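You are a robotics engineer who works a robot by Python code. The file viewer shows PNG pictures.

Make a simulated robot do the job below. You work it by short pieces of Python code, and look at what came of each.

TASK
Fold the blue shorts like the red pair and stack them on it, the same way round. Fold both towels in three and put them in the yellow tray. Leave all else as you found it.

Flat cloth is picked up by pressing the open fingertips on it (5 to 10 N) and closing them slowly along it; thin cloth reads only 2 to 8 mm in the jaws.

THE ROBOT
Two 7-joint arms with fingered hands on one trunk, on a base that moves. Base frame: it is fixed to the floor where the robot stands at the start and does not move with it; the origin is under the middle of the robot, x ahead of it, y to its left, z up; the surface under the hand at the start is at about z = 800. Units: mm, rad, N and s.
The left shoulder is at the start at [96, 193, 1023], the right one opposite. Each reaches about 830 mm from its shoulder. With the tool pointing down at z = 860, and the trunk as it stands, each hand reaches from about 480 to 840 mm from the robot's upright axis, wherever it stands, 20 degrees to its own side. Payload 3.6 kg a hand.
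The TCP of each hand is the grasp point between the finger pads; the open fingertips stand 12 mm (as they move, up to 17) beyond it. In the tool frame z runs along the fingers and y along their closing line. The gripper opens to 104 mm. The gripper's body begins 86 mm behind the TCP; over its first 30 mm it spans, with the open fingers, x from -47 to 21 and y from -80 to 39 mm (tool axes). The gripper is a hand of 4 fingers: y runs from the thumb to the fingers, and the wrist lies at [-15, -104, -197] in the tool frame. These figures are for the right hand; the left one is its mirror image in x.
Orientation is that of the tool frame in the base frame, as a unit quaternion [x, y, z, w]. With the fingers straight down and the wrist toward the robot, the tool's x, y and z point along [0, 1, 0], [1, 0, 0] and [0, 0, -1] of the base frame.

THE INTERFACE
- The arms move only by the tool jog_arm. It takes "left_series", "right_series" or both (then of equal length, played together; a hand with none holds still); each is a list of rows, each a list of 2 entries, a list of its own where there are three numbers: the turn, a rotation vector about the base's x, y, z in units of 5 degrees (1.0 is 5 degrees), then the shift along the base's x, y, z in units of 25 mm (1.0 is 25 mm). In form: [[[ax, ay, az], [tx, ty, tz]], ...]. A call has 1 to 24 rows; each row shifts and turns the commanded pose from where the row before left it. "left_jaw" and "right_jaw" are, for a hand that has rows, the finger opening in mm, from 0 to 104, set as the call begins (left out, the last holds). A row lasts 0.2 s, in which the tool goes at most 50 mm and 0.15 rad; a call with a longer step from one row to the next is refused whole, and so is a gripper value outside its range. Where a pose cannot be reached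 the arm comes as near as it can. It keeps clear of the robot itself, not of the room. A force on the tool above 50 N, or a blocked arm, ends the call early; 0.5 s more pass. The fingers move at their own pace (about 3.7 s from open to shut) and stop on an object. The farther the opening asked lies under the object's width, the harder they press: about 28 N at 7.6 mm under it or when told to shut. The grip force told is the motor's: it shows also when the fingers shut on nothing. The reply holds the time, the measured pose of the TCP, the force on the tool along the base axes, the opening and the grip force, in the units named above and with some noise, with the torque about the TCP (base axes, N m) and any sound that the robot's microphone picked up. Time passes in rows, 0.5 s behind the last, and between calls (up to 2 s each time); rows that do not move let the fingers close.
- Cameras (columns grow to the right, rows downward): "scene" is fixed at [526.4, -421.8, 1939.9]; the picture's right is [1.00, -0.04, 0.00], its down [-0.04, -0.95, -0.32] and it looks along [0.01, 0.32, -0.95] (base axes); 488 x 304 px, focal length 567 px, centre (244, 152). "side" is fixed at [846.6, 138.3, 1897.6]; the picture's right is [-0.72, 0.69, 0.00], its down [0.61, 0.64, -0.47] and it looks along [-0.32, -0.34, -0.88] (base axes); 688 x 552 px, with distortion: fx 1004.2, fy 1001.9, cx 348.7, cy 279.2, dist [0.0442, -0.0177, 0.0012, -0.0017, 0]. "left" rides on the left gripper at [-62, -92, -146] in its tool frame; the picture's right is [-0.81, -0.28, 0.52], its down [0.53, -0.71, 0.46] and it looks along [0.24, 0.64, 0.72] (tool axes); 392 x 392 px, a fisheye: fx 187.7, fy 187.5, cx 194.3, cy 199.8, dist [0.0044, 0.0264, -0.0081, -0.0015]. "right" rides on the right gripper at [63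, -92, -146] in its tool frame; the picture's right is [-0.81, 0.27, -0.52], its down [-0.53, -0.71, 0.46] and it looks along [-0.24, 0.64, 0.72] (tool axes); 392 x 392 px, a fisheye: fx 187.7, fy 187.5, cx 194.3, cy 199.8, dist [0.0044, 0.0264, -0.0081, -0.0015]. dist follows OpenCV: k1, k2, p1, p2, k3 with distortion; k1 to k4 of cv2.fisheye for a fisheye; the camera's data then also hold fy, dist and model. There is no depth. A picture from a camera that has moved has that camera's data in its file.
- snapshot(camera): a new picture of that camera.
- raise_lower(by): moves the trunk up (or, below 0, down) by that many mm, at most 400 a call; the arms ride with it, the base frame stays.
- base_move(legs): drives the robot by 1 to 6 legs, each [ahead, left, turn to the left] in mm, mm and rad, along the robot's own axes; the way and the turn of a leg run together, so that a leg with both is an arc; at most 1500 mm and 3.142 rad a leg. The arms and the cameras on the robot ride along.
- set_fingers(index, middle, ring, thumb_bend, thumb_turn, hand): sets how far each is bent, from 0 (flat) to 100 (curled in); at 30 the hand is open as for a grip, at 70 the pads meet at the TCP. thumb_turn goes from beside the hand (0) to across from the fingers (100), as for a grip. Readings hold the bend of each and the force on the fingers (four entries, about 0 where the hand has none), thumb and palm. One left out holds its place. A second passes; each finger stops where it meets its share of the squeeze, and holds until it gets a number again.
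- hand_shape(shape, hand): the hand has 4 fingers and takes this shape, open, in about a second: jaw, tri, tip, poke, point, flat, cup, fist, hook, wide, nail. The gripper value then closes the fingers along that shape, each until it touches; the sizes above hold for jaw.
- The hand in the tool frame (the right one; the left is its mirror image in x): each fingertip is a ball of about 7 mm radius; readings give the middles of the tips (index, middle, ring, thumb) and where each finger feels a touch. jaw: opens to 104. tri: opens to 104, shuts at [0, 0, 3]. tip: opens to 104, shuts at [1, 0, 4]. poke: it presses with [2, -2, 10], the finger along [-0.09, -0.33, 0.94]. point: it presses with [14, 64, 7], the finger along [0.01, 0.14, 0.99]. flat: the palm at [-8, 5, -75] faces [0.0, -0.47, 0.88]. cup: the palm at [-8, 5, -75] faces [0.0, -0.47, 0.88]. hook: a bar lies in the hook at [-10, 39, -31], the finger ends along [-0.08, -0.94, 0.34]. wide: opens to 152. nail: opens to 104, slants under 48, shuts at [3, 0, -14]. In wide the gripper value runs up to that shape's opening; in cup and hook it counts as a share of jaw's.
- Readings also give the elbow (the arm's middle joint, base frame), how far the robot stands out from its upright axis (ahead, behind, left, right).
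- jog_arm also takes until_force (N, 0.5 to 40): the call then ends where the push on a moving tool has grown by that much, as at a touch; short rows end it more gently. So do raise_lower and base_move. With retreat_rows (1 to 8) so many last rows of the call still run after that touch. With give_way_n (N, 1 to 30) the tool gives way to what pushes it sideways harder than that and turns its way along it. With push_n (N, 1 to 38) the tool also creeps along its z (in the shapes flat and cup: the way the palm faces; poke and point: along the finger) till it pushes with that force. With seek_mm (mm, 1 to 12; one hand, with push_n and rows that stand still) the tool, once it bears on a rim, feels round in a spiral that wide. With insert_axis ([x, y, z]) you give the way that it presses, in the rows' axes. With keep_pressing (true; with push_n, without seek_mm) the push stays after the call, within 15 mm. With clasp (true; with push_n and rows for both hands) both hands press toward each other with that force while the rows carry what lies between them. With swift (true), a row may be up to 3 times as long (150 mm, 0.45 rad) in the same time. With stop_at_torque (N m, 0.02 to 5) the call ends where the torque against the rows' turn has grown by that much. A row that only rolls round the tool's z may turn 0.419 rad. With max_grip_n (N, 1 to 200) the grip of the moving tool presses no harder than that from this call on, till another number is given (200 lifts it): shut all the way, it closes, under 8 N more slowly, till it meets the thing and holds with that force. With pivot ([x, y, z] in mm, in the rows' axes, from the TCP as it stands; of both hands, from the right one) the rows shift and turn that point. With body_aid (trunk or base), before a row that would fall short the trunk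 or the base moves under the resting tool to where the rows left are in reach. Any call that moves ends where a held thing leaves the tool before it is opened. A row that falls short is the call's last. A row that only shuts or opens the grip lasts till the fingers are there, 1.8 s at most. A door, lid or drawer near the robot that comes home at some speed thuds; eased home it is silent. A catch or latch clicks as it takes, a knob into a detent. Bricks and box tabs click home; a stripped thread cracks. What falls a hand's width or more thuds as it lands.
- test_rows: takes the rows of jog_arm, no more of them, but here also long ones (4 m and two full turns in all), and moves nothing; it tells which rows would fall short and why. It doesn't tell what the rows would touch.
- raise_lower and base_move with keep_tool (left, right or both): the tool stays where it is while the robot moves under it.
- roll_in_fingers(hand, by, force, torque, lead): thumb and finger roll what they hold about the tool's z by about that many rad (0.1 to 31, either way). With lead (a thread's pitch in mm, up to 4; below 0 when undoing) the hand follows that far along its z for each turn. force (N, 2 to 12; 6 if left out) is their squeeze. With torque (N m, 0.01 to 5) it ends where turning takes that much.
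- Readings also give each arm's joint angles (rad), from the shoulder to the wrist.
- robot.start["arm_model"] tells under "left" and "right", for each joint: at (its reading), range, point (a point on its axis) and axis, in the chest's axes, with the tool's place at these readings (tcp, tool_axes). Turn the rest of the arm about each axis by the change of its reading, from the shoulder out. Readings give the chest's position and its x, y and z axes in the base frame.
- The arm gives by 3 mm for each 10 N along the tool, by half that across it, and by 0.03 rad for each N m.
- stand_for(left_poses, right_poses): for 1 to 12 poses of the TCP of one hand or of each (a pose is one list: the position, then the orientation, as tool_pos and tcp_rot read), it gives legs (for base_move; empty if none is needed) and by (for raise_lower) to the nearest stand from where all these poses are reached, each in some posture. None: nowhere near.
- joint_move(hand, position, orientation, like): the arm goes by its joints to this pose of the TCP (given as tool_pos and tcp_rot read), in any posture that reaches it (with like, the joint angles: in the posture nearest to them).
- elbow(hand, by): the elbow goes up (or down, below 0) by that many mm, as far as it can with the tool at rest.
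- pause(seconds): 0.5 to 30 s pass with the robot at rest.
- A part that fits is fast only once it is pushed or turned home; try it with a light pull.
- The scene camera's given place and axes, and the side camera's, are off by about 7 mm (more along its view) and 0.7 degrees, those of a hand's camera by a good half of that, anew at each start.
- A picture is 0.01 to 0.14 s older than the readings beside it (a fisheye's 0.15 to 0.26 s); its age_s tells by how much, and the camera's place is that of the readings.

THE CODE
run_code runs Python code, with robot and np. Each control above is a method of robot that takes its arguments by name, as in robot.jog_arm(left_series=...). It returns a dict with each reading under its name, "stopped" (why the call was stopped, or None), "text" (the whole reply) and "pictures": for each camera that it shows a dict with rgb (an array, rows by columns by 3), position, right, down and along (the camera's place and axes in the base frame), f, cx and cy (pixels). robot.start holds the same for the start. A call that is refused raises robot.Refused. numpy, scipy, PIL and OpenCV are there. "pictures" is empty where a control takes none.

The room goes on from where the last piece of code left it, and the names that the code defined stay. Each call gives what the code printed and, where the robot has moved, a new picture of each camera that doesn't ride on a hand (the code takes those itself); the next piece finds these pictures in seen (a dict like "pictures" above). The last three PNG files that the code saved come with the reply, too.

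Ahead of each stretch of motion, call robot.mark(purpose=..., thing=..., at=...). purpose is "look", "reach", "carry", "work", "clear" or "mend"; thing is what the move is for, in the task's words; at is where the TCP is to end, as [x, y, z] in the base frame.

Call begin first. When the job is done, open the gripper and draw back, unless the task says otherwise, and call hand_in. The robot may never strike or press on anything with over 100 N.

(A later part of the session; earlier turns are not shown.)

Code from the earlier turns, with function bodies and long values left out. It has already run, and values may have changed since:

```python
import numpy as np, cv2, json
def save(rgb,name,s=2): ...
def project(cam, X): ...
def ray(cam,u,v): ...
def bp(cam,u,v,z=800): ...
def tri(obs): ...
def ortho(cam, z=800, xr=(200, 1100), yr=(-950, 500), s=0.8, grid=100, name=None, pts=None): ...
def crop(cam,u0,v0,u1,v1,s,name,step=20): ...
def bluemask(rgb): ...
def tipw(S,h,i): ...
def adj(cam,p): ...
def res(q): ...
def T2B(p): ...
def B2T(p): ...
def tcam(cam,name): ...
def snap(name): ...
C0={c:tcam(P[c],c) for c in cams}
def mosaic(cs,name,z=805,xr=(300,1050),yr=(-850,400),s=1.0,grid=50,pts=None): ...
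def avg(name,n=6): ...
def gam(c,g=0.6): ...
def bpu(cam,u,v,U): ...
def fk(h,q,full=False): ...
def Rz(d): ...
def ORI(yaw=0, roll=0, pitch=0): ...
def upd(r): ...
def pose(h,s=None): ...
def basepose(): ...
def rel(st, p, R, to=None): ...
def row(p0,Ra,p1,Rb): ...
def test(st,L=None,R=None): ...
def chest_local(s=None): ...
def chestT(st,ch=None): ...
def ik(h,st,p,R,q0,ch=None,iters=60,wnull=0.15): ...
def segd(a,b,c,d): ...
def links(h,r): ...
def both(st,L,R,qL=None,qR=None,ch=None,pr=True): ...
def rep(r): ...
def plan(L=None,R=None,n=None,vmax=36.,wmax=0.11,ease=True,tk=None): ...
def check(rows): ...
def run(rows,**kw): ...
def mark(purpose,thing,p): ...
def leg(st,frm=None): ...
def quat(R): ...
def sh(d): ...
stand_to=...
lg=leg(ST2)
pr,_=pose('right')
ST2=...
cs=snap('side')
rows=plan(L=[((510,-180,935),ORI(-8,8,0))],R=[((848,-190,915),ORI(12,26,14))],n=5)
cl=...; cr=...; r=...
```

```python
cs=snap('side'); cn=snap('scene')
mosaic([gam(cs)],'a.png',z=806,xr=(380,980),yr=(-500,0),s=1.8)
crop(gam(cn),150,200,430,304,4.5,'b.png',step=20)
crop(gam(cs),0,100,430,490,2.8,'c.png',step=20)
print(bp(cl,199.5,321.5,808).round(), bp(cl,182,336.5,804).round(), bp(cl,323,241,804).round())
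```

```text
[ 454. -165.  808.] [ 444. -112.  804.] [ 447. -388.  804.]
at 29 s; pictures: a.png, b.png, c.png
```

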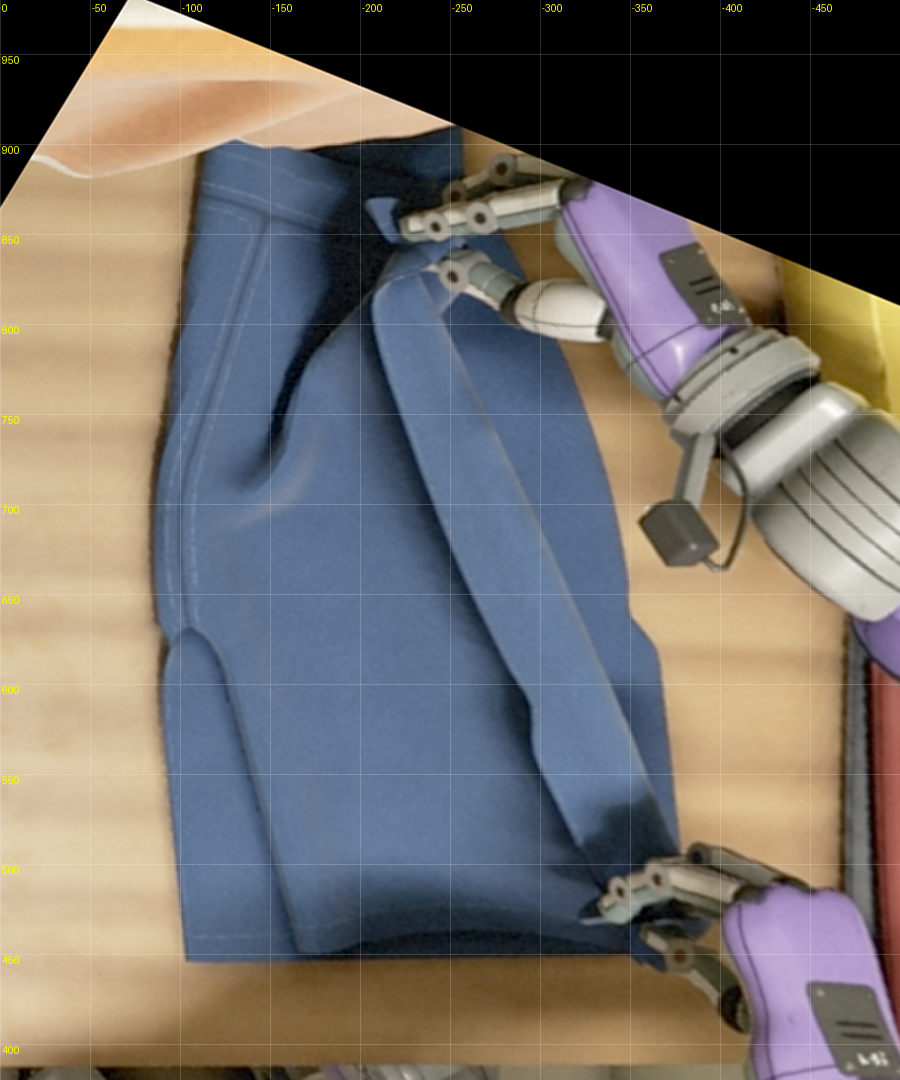

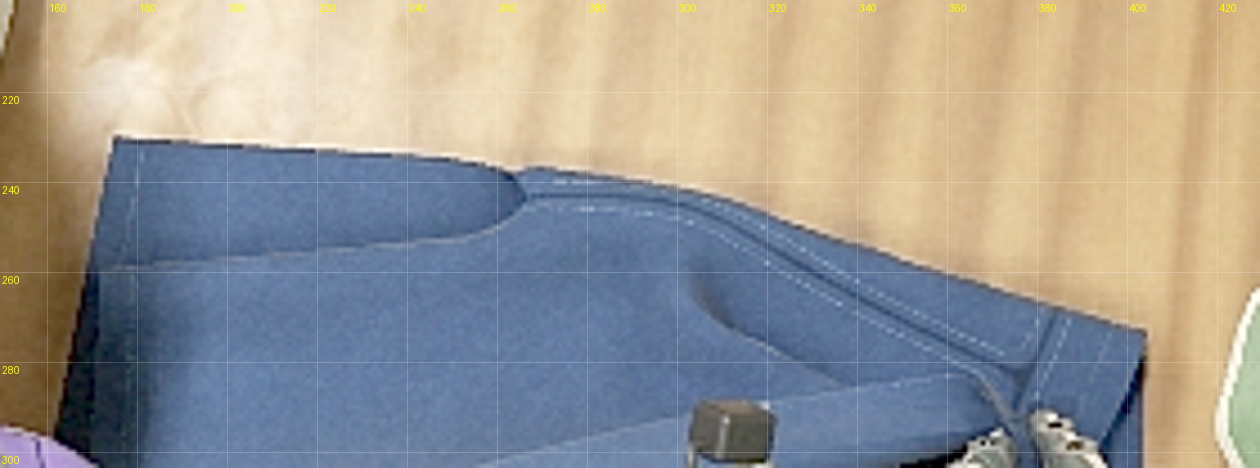

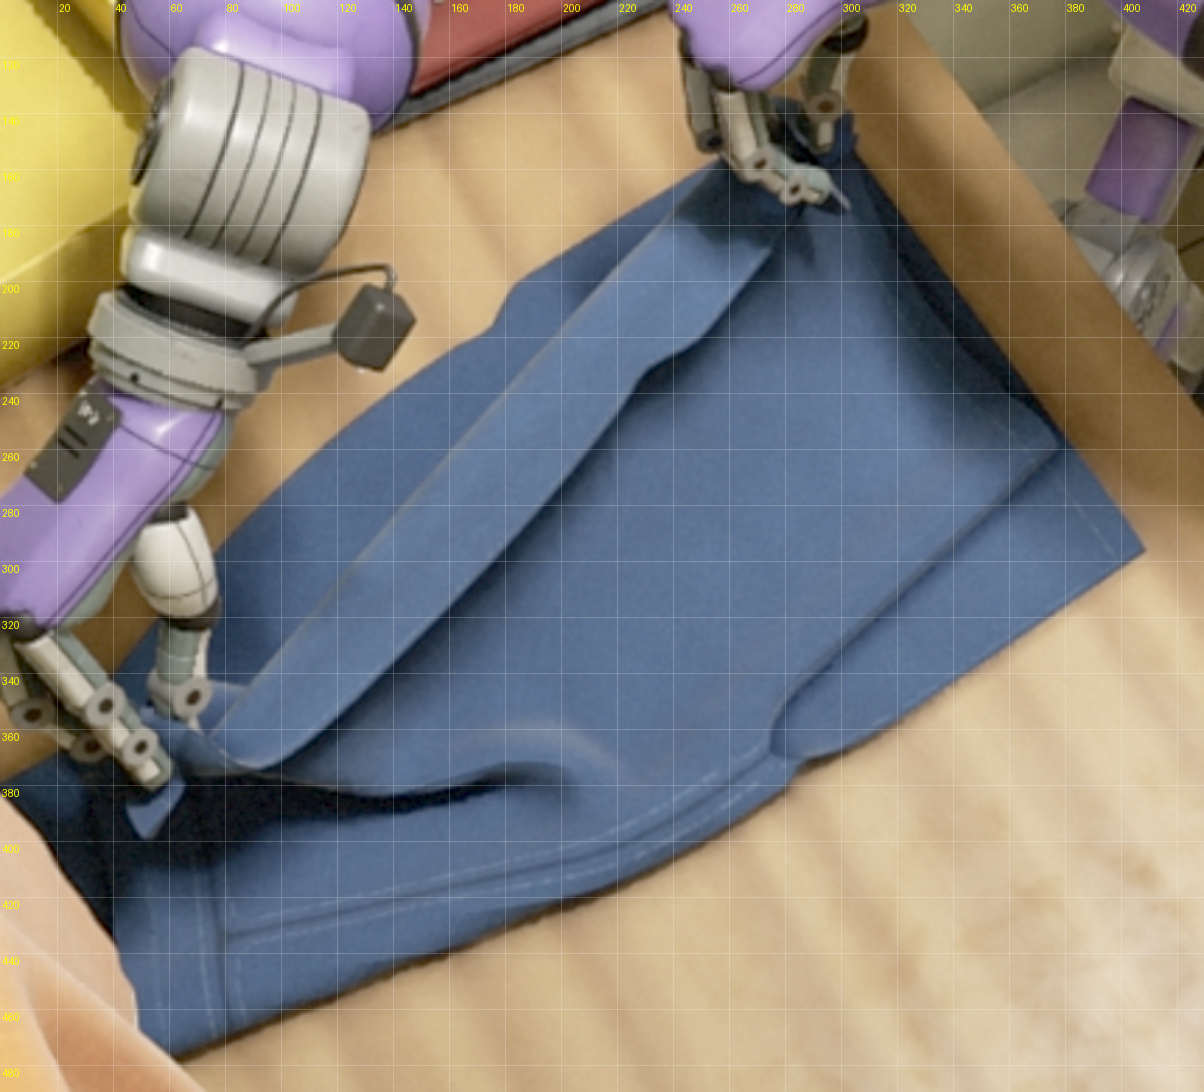

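```python
rows=plan(L=[((515,-268,920),ORI(-10,15,0)),((519,-260,882),ORI(-10,22,0))],R=[((846,-168,903),ORI(12,34,10)),((846,-165,872),ORI(12,44,4))],n=8)
if check(rows):
    run(rows)
    cs=snap('side'); cn=snap('scene'); cl=snap('left'); cr=snap('right')
    mosaic([gam(cs)],'a.png',z=806,xr=(380,980),yr=(-500,0),s=1.8)
    save(gam(cl)['rgb'],'b.png',2.5); save(gam(cr)['rgb'],'c.png',2.5)
```

```text
rows 8 ok
t 31.0 stopped None base [  72.4 -406.9   32.4]
 l p [ 519.2 -259.6  882.4] ypr(-10,22,0) F [-0.6  0.2 -0.1] gap 0.0 grip 28.0 ff [0.1, 0.1, 0.0, 0.0, 0.0, 0.2] el [ 314.  -26. 1071.] q [ 2.36  0.1  -1.53  2.01  0.99 -1.6   1.03]
 r p [ 846.3 -164.9  872.7] ypr(12,44,4) F [-0.8  0.2  0.3] gap 0.0 grip 27.6 ff [0.1, 0.0, 0.0, 0.0, 0.1, 0.0] el [ 562. -533.  944.] q [ 1.84  0.66 -0.91  1.14  1.11 -0.81  0.99]
at 31 s; pictures: scene, side, a.png, b.png, c.png
```

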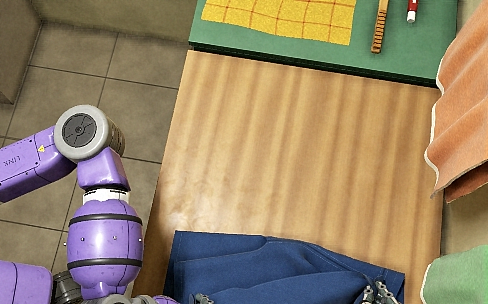

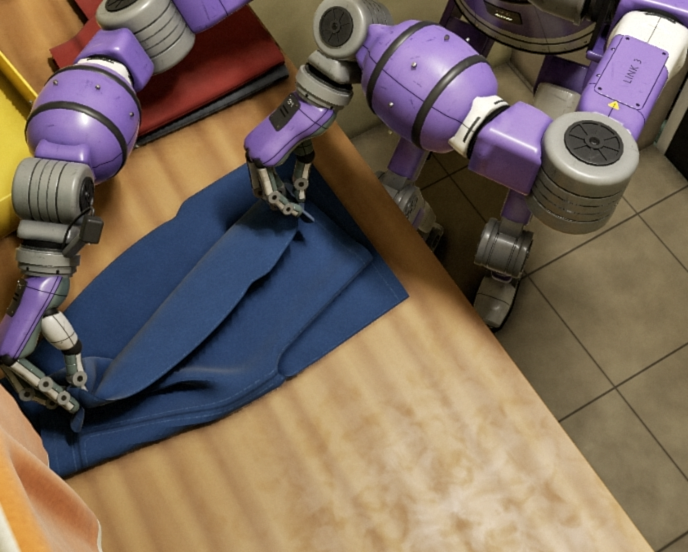

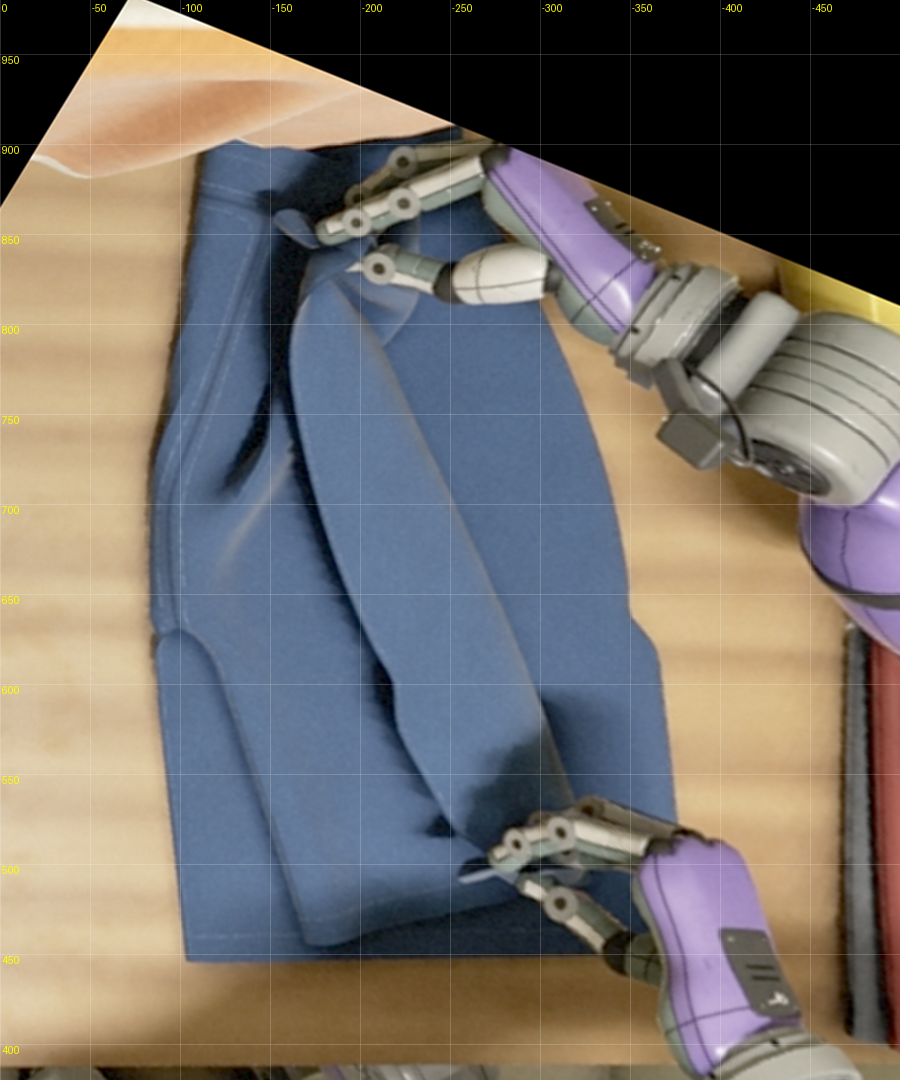

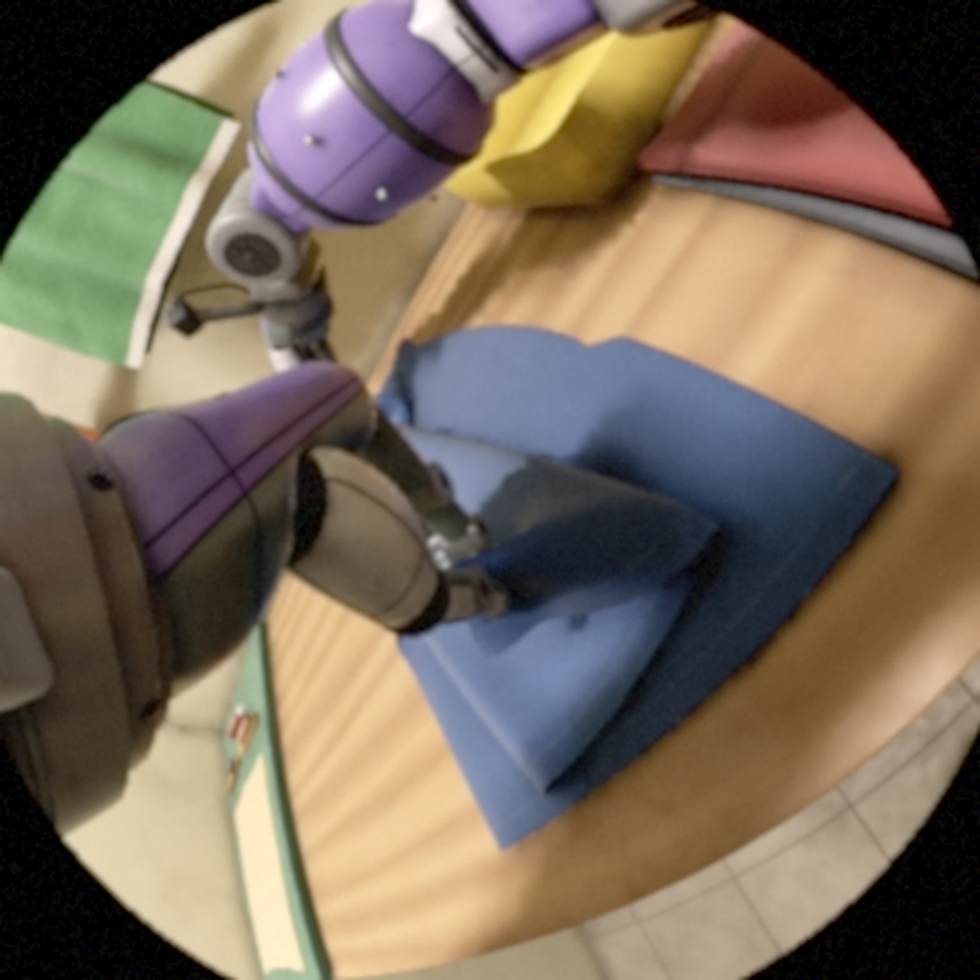

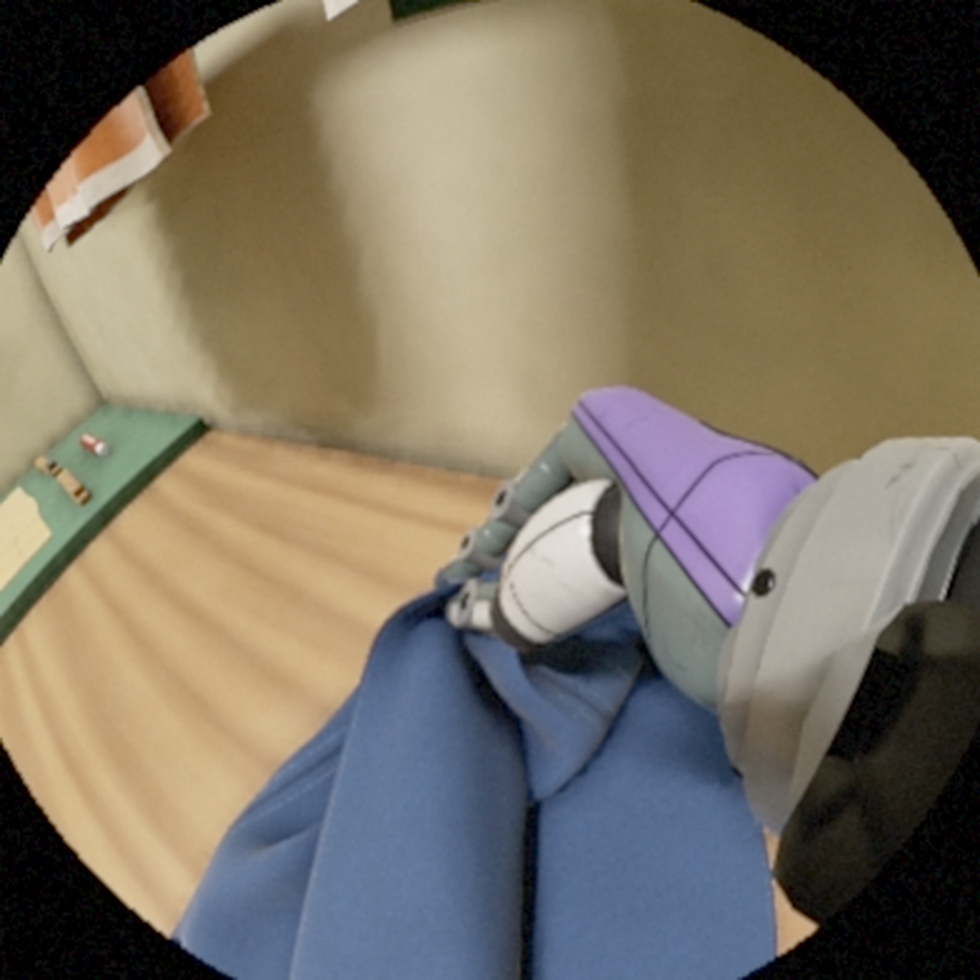

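```python
rows=plan(L=[((517,-175,990),ORI(-5,22,5)),((519,-82,1078),ORI(0,25,10))],R=[((847,-122,932),ORI(8,38,16)),((850,-72,970),ORI(4,35,22))],n=13)
if check(rows):
    mark('mend','blue shorts',(519,-82,1078))
    run(rows)
    cs=snap('side'); cn=snap('scene'); cl=snap('left'); cr=snap('right')
    crop(gam(cs),0,100,480,520,2.4,'a.png',step=0)
    save(gam(cl)['rgb'],'b.png',2.5); save(gam(cr)['rgb'],'c.png',2.5)
```

```text
rows 13 ok
t 34.5 stopped None base [  72.4 -406.9   32.4]
 l p [ 519.1  -81.9 1077.4] ypr(-0,25,10) F [ 0.1 -0.2 -1.3] gap 0.0 grip 27.7 ff [0.0, 0.1, 0.0, 0.0, 0.1, 0.0] el [ 203.   57. 1137.] q [ 2.59  0.52 -1.27  1.88  1.2  -1.58  0.58]
 r p [849.4 -72.1 970.1] ypr(4,35,22) F [0.4 0.2 0.3] gap 0.0 grip 28.0 ff [0.0, 0.0, 0.1, 0.1, 0.0, 0.0] el [ 556. -424.  995.] q [ 2.07  0.34 -1.05  1.05  0.4  -1.08  1.54]
at 35 s; pictures: scene, side, a.png, b.png, c.png
```

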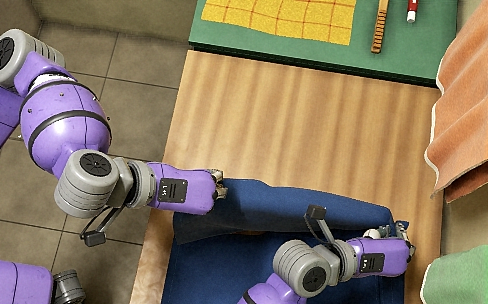

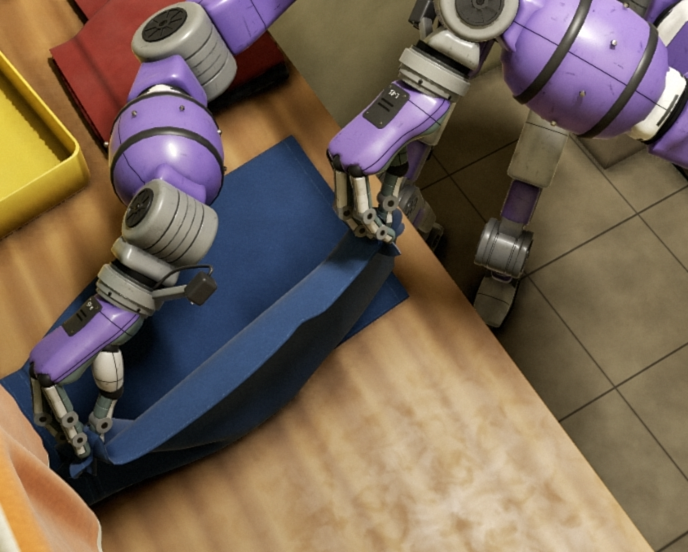

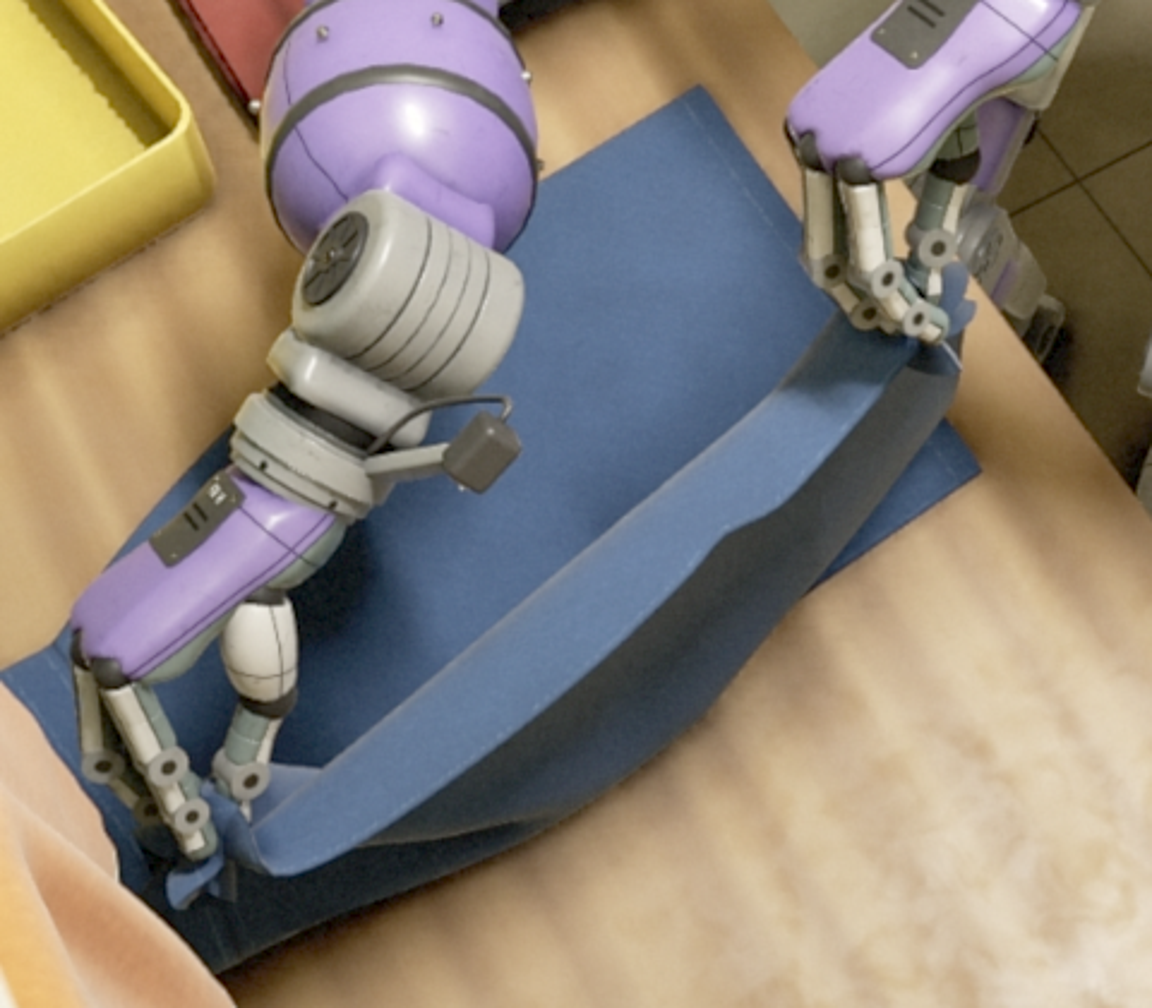

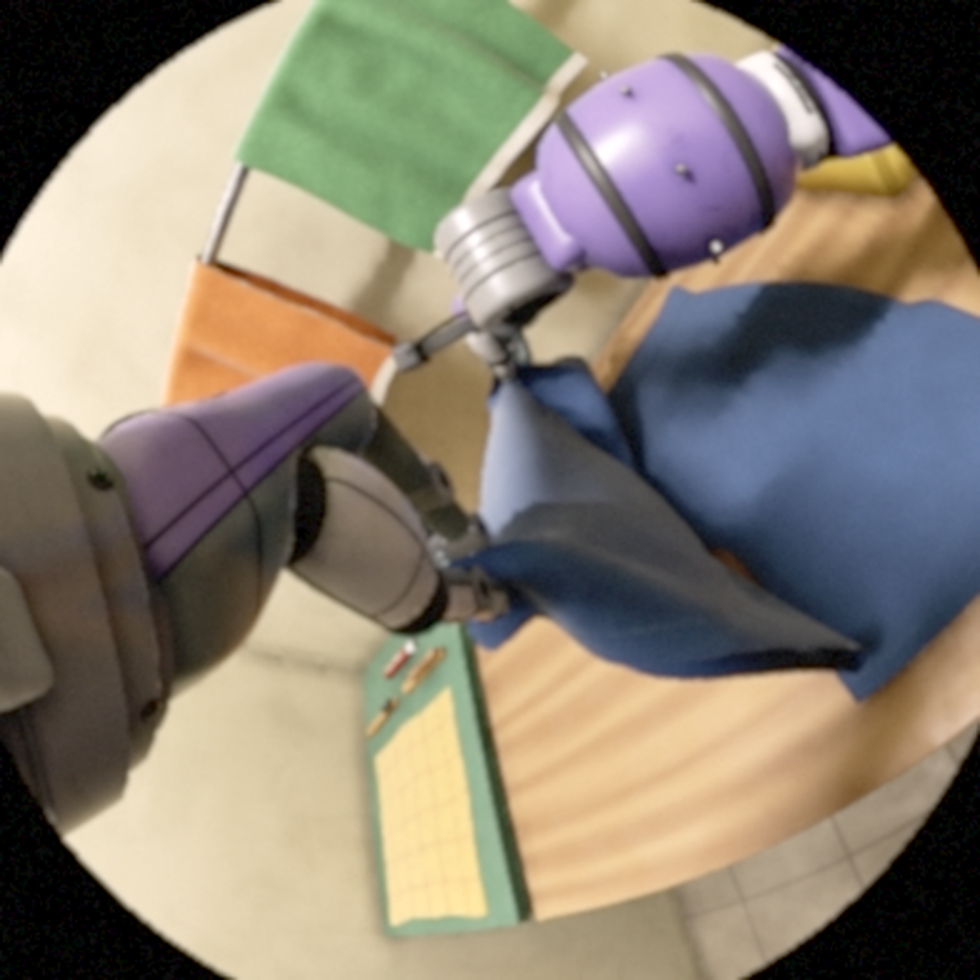

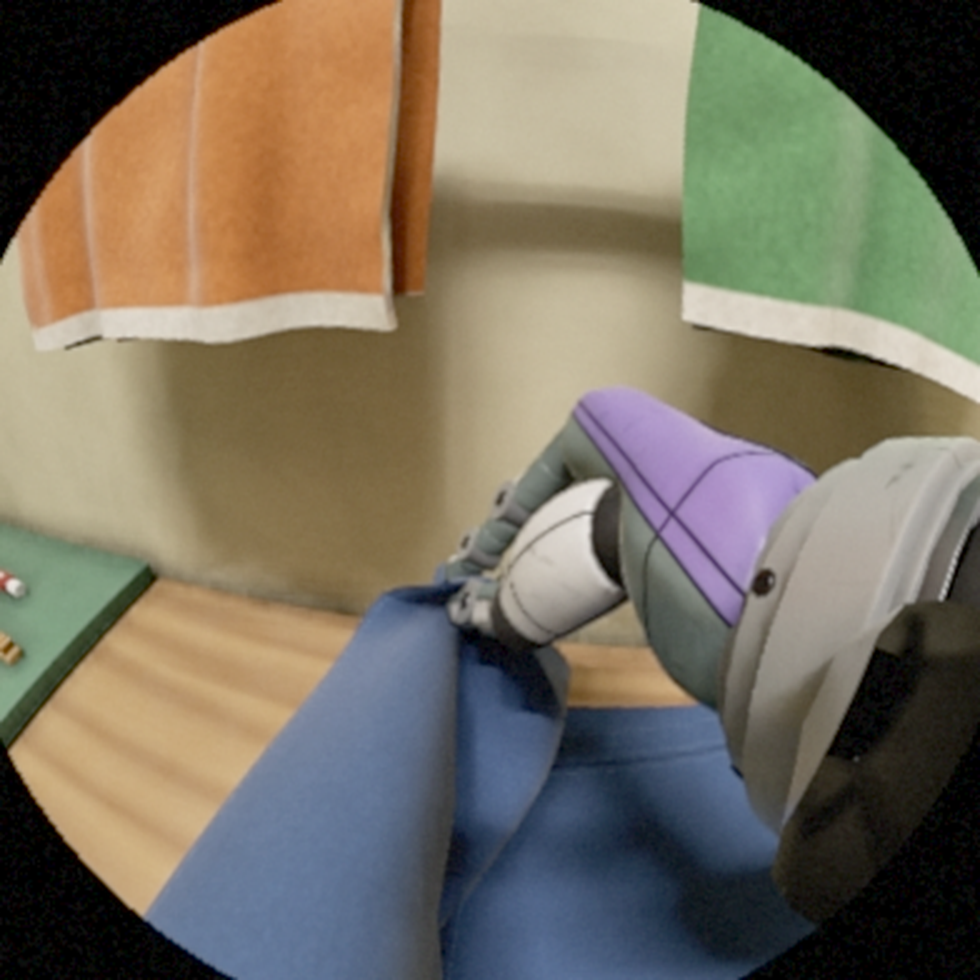

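```python
RAIL1=cl; RAIL1r=cr
crop(gam(cn),140,160,430,304,4.2,'b.png',step=20)
crop(gam(cl),230,130,392,310,5,'c.png',step=20)
mosaic([gam(cs)],'a.png',z=806,xr=(380,980),yr=(-500,0),s=1.8)
print('rail',[ (U,bpu(cl,97,66,U).round(),bpu(cl,82,104,U).round()) for U in (880,890)])
```

```text
rail [(880, array([ 880., -148., 1296.]), array([ 880.,  -47., 1299.])), (890, array([ 890., -147., 1299.]), array([ 890.,  -44., 1301.]))]
at 35 s; pictures: b.png, c.png, a.png
```

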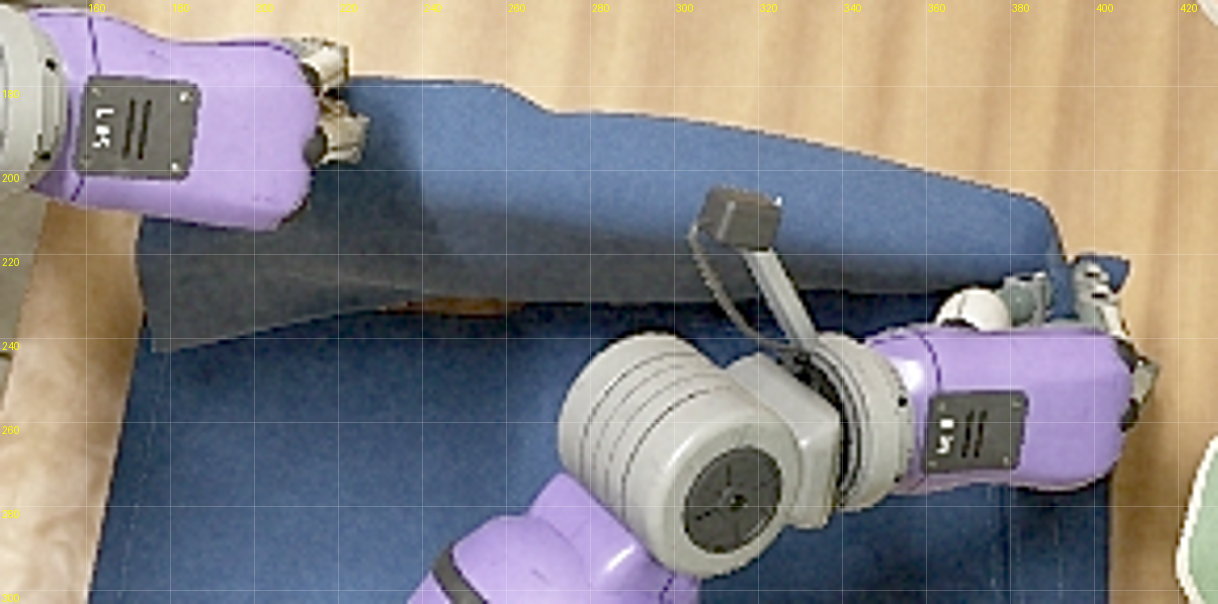

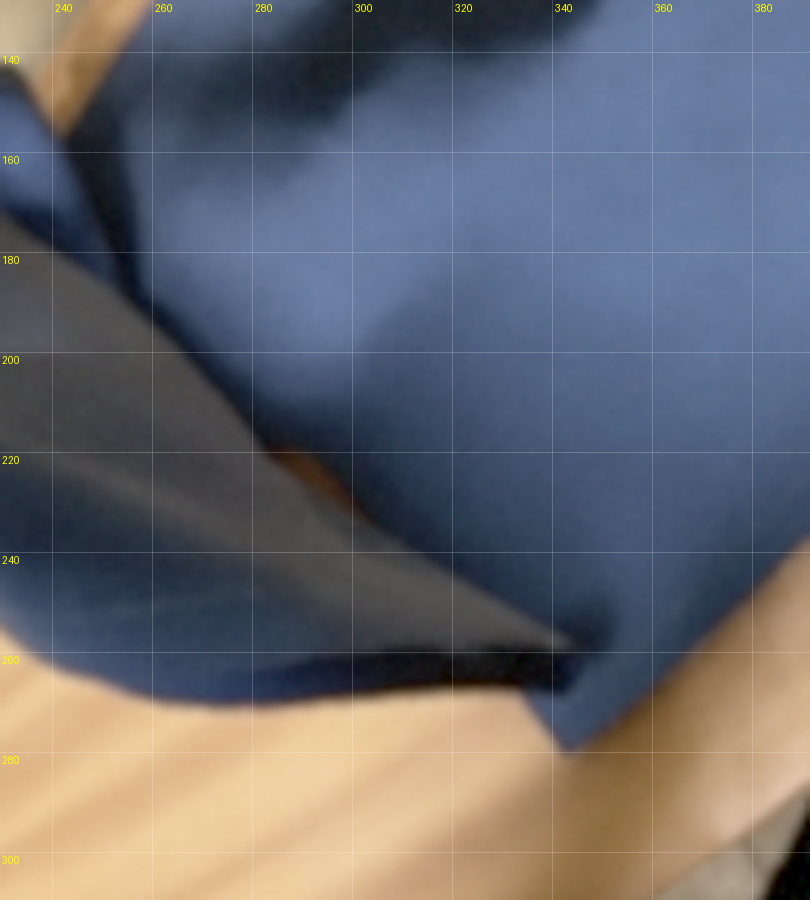

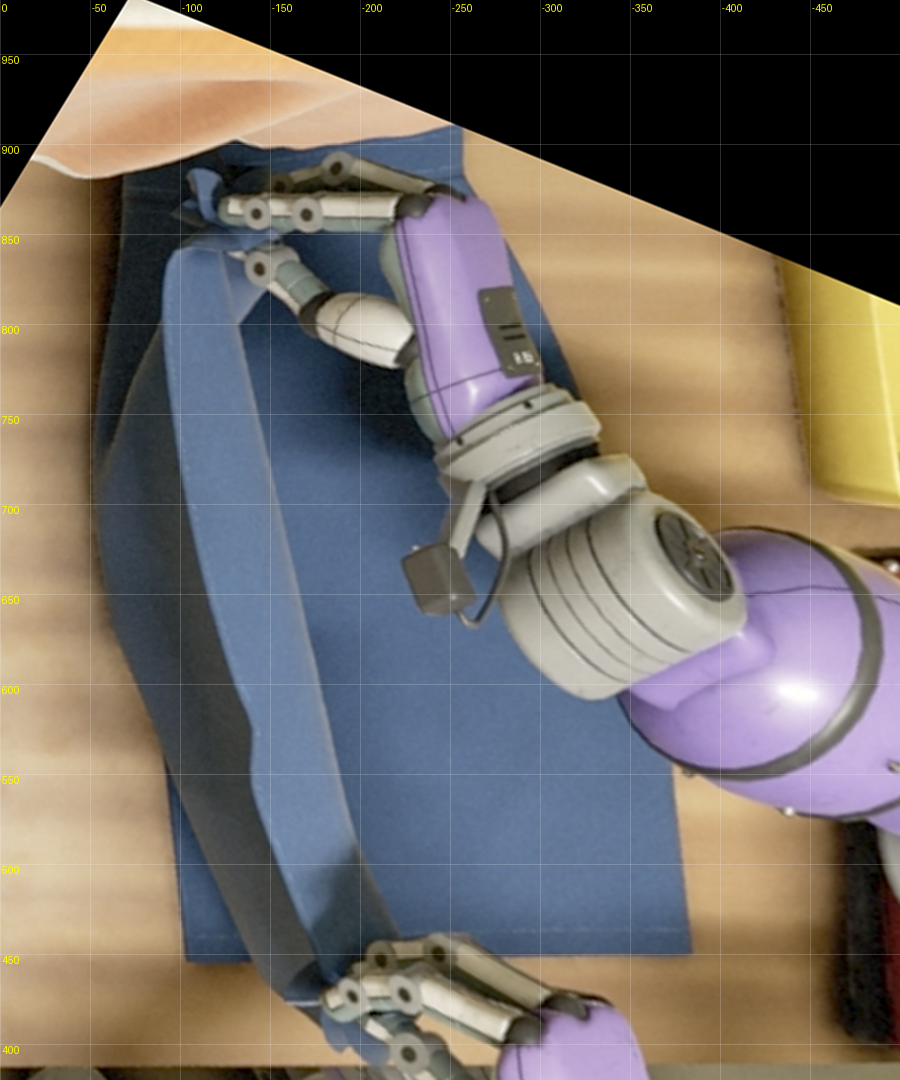

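```python
print(tri([(cn,175.3,243),(cl,345,258.5)]))
print(tri([(cn,171.5,218),(cl,290,268)]))
print(bp(cl,343,280.5,804))
```

```text
(array([ 460.5, -141.4,  871.1]), array([2.3, 2.3]))
(array([ 462.1, -116.6,  996. ]), array([0.7, 0.7]))
[ 444.36019023 -108.15015014  804.        ]
at 35 s; pictures: none, as the robot has not moved
```

```python
rows=plan(L=[((518,-52,1030),ORI(0,22,6)),((516,-70,992),ORI(-3,22,3)),((516,-165,975),ORI(-6,24,0))],
          R=[((850,-66,968),ORI(4,35,22)),((850,-72,964),ORI(5,36,21)),((850,-105,938),ORI(8,40,17))],n=12)
if check(rows):
    mark('work','blue shorts',(516,-320,832))
    run(rows)
    cs=snap('side'); cn=snap('scene'); cl=snap('left'); cr=snap('right')
    mosaic([gam(cs)],'a.png',z=806,xr=(380,980),yr=(-500,0),s=1.8)
    save(gam(cl)['rgb'],'b.png',2.5); crop(gam(cn),140,160,430,304,4.2,'c.png',step=20)
```

```text
rows 12 ok
t 39.4 stopped None base [  72.4 -406.9   32.4]
 l p [ 515.2 -165.7  975.2] ypr(-6,24,0) F [-0.3  0.3 -0.7] gap 0.0 grip 27.9 ff [0.1, 0.0, 0.0, 0.0, 0.0, 0.0] el [ 260.   25. 1111.] q [ 2.49  0.33 -1.39  1.98  1.17 -1.64  0.81]
 r p [ 849.9 -104.7  937.5] ypr(8,40,17) F [-0.3  0.3  0. ] gap 0.0 grip 28.4 ff [0.1, 0.0, 0.1, 0.0, 0.0, 0.0] el [ 565. -476.  970.] q [ 1.98  0.5  -1.01  1.18  0.57 -0.96  1.47]
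at 39 s; pictures: scene, side, a.png, b.png, c.png
```

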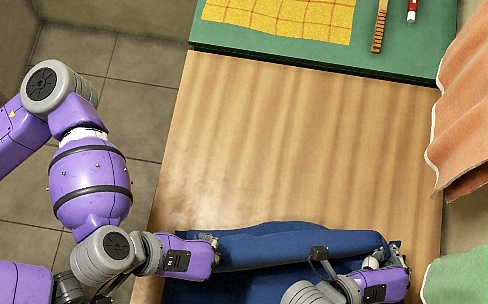

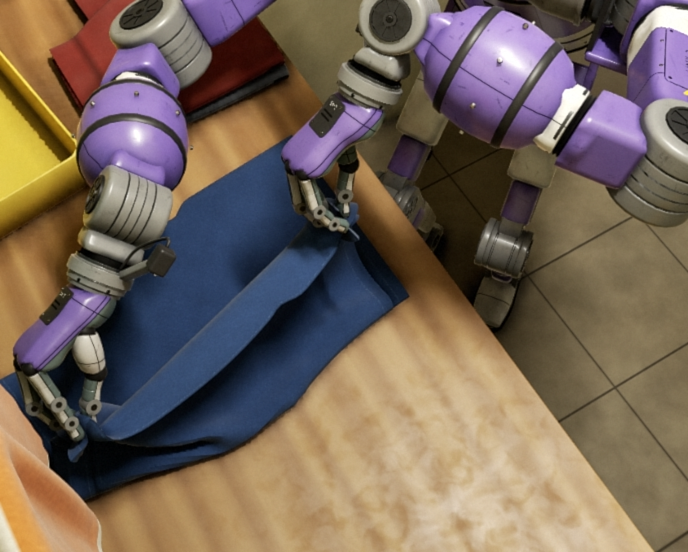

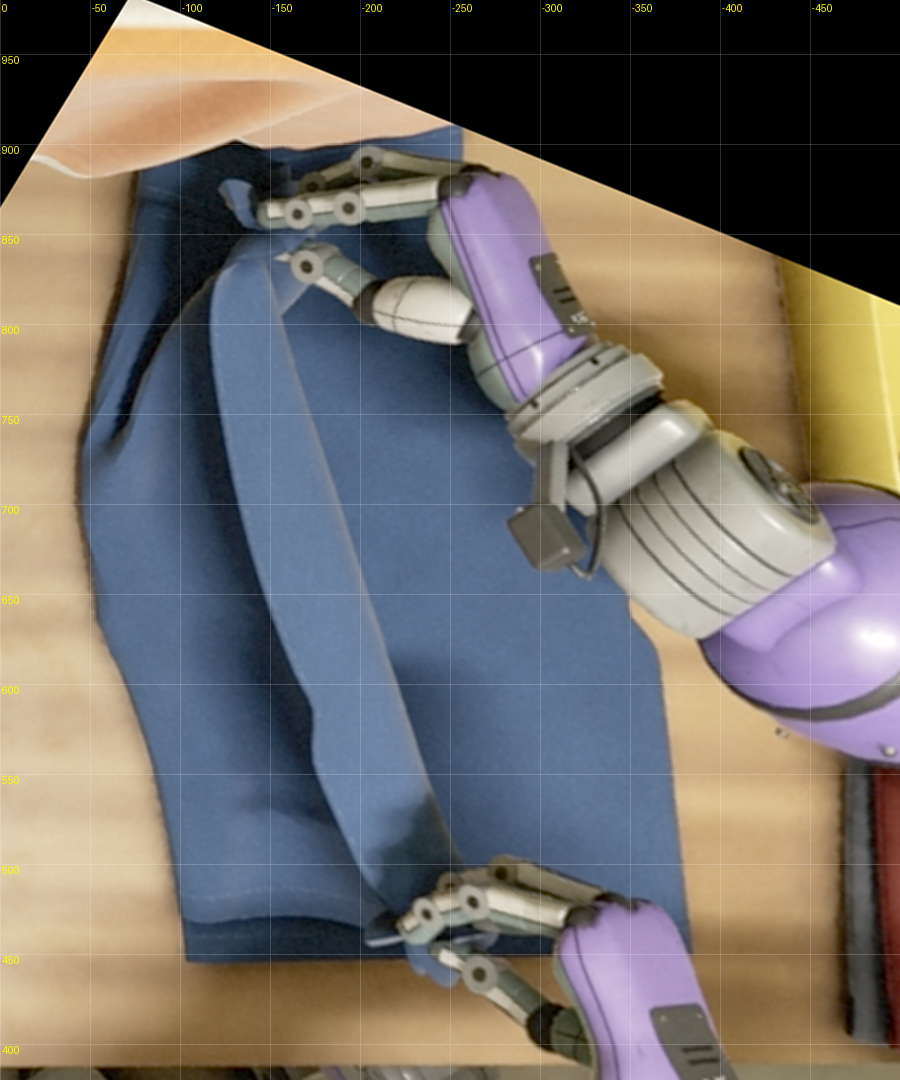

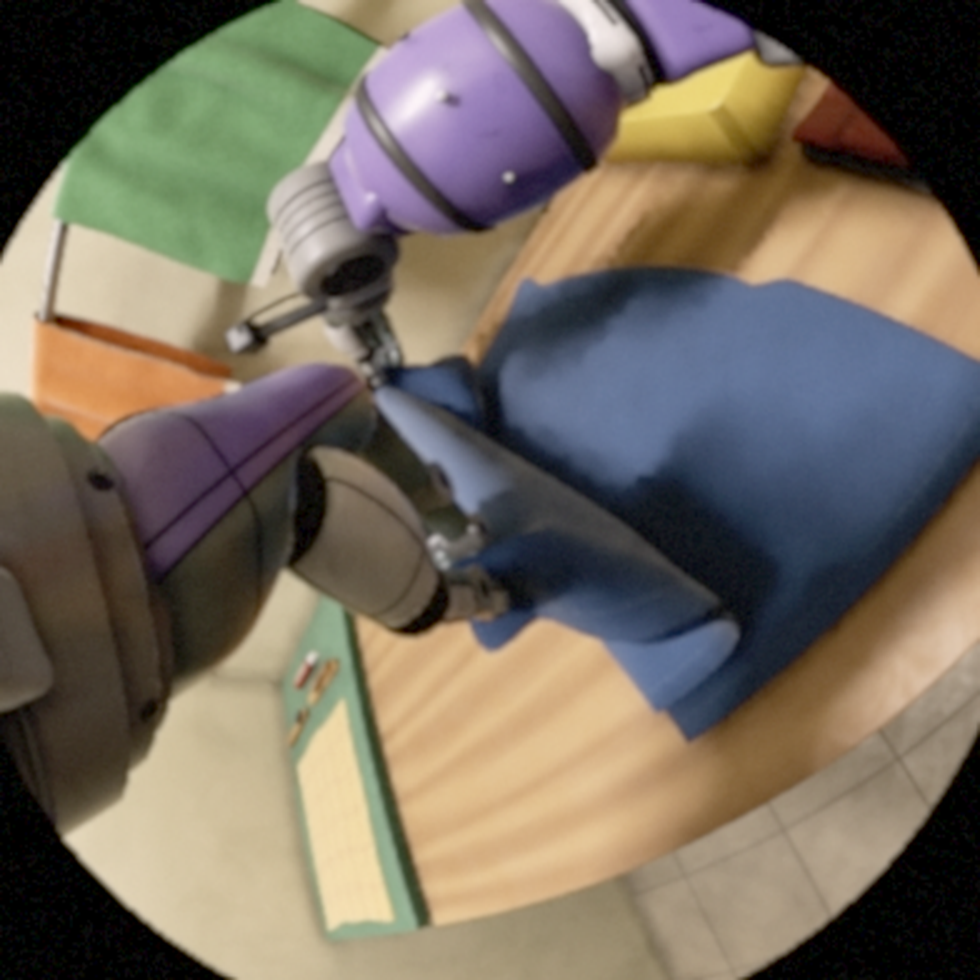

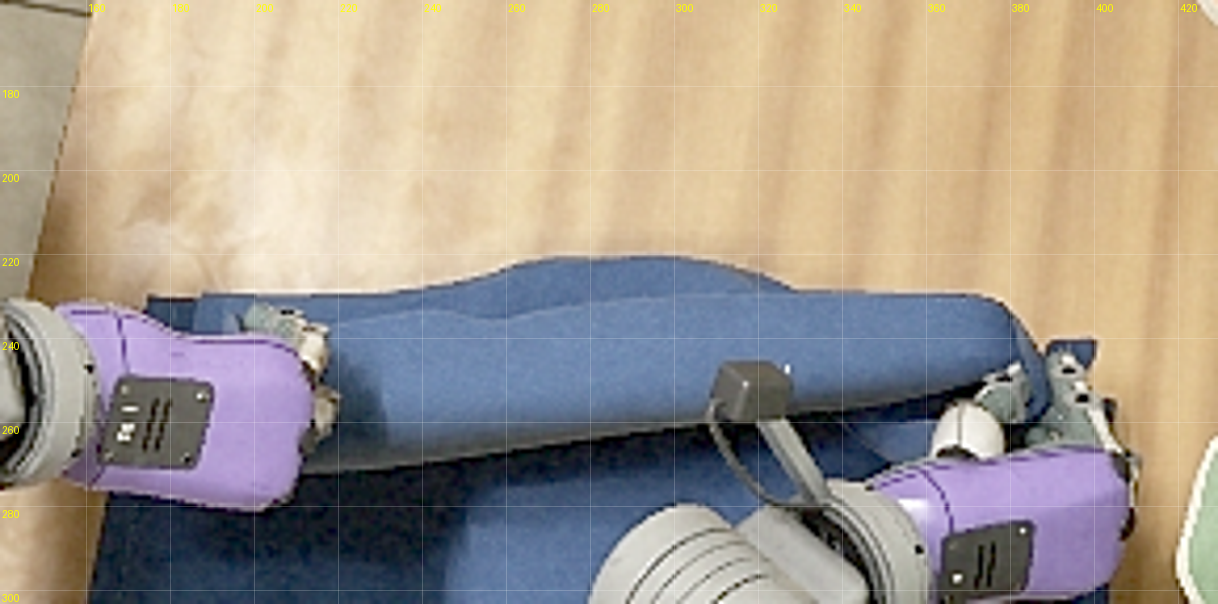

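```python
crop(gam(cl),220,0,380,100,7,'a.png',step=10)
print(tri([(cl,288,44),(C0['side'],76,147)]))
print(bp(cl,301,64,801),bp(C0['side'],88,180,801))
def segpt(a,b,p):
    t=np.clip((p-a)@(b-a)/((b-a)@(b-a)),0,1); return np.linalg.norm(a+t*(b-a)-p),t
for roll,pitch in [(44,4),(38,0),(32,0)]:
    a,b,d=both(basepose(),((508,-320,835),ORI(-12,24)),((845,-212,838),ORI(12,roll,pitch)))
    print(segpt(b['el'],b['wr'],np.array([708,-465,880.])))
```

```text
(array([ 705.7, -466.3,  861.8]), array([1.6, 1.6]))
[ 710.36332669 -463.35142098  801.        ] [ 708.27453177 -459.42133426  801.        ]
  L err 0.0 q [ 2.39 -0.1  -1.68  1.98  0.95 -1.58  1.22] marg 0.30 j2 reach 379 el [ 342.  -83. 1072.] wr [ 392. -363. 1021.]
  R err 0.0 q [ 1.76  0.8  -0.96  1.23  1.2  -0.72  0.96] marg 1.20 j4 reach 523 el [ 554. -578.  934.] wr [ 759. -376.  964.]
  arm-arm 136
(np.float64(78.15703194256359), np.float64(0.6294775261326471))
  L err 0.0 q [ 2.39 -0.1  -1.68  1.98  0.95 -1.58  1.22] marg 0.30 j2 reach 379 el [ 342.  -83. 1072.] wr [ 392. -363. 1021.]
  R err 0.0 q [ 1.83  0.75 -0.97  1.15  1.23 -0.86  0.85] marg 1.11 j4 reach 535 el [ 560. -559.  945.] wr [ 771. -364.  984.]
  arm-arm 130
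(np.float64(93.33351661102047), np.float64(0.5597418381210214))
  L err 0.0 q [ 2.39 -0.1  -1.68  1.98  0.95 -1.58  1.22] marg 0.30 j2 reach 379 el [ 342.  -83. 1072.] wr [ 392. -363. 1021.]
  R err 0.0 q [ 1.87  0.73 -1.01  1.14  1.15 -0.93  0.87] marg 1.07 j6 reach 536 el [ 564. -549.  954.] wr [ 767. -348.  997.]
  arm-arm 128
(np.float64(105.7662017867188), np.float64(0.5154489837736418))
at 39 s; pictures: a.png
```

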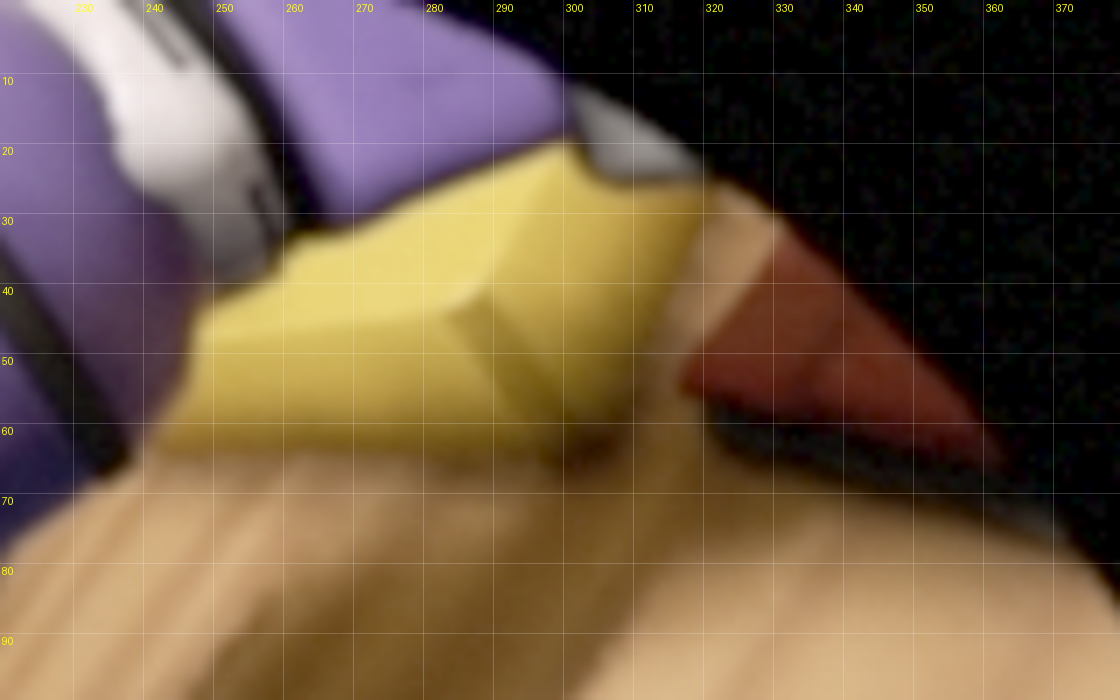

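```python
rows=plan(L=[((511,-240,910),ORI(-9,25,0)),((509,-292,865),ORI(-11,26,0))],
          R=[((847,-152,897),ORI(10,40,10)),((845,-186,866),ORI(12,40,5))],n=9)
if check(rows):
    run(rows)
    cs=snap('side'); cn=snap('scene'); cl=snap('left'); cr=snap('right')
    mosaic([gam(cs)],'a.png',z=806,xr=(380,980),yr=(-500,0),s=1.8)
    save(gam(cl)['rgb'],'b.png',2.5); crop(gam(cn),140,160,430,304,4.2,'c.png',step=20)
```

```text
rows 9 ok
t 42.3 stopped None base [  72.4 -406.9   32.4]
 l p [ 509.8 -291.8  864.5] ypr(-11,26,-0) F [ 1.2  1.1 -0.6] gap 0.0 grip 28.1 ff [0.0, 0.1, 0.0, 0.1, 0.0, 0.0] el [ 334.  -61. 1066.] q [ 2.35 -0.03 -1.58  2.    0.94 -1.67  1.11]
 r p [ 845.  -186.   866.3] ypr(12,40,5) F [-2.   0.3 -0.3] gap 0.0 grip 28.0 ff [0.0, 0.0, 0.1, 0.1, 0.0, 0.0] el [ 561. -549.  946.] q [ 1.83  0.72 -0.94  1.21  1.07 -0.84  1.01]
at 42 s; pictures: scene, side, a.png, b.png, c.png
```

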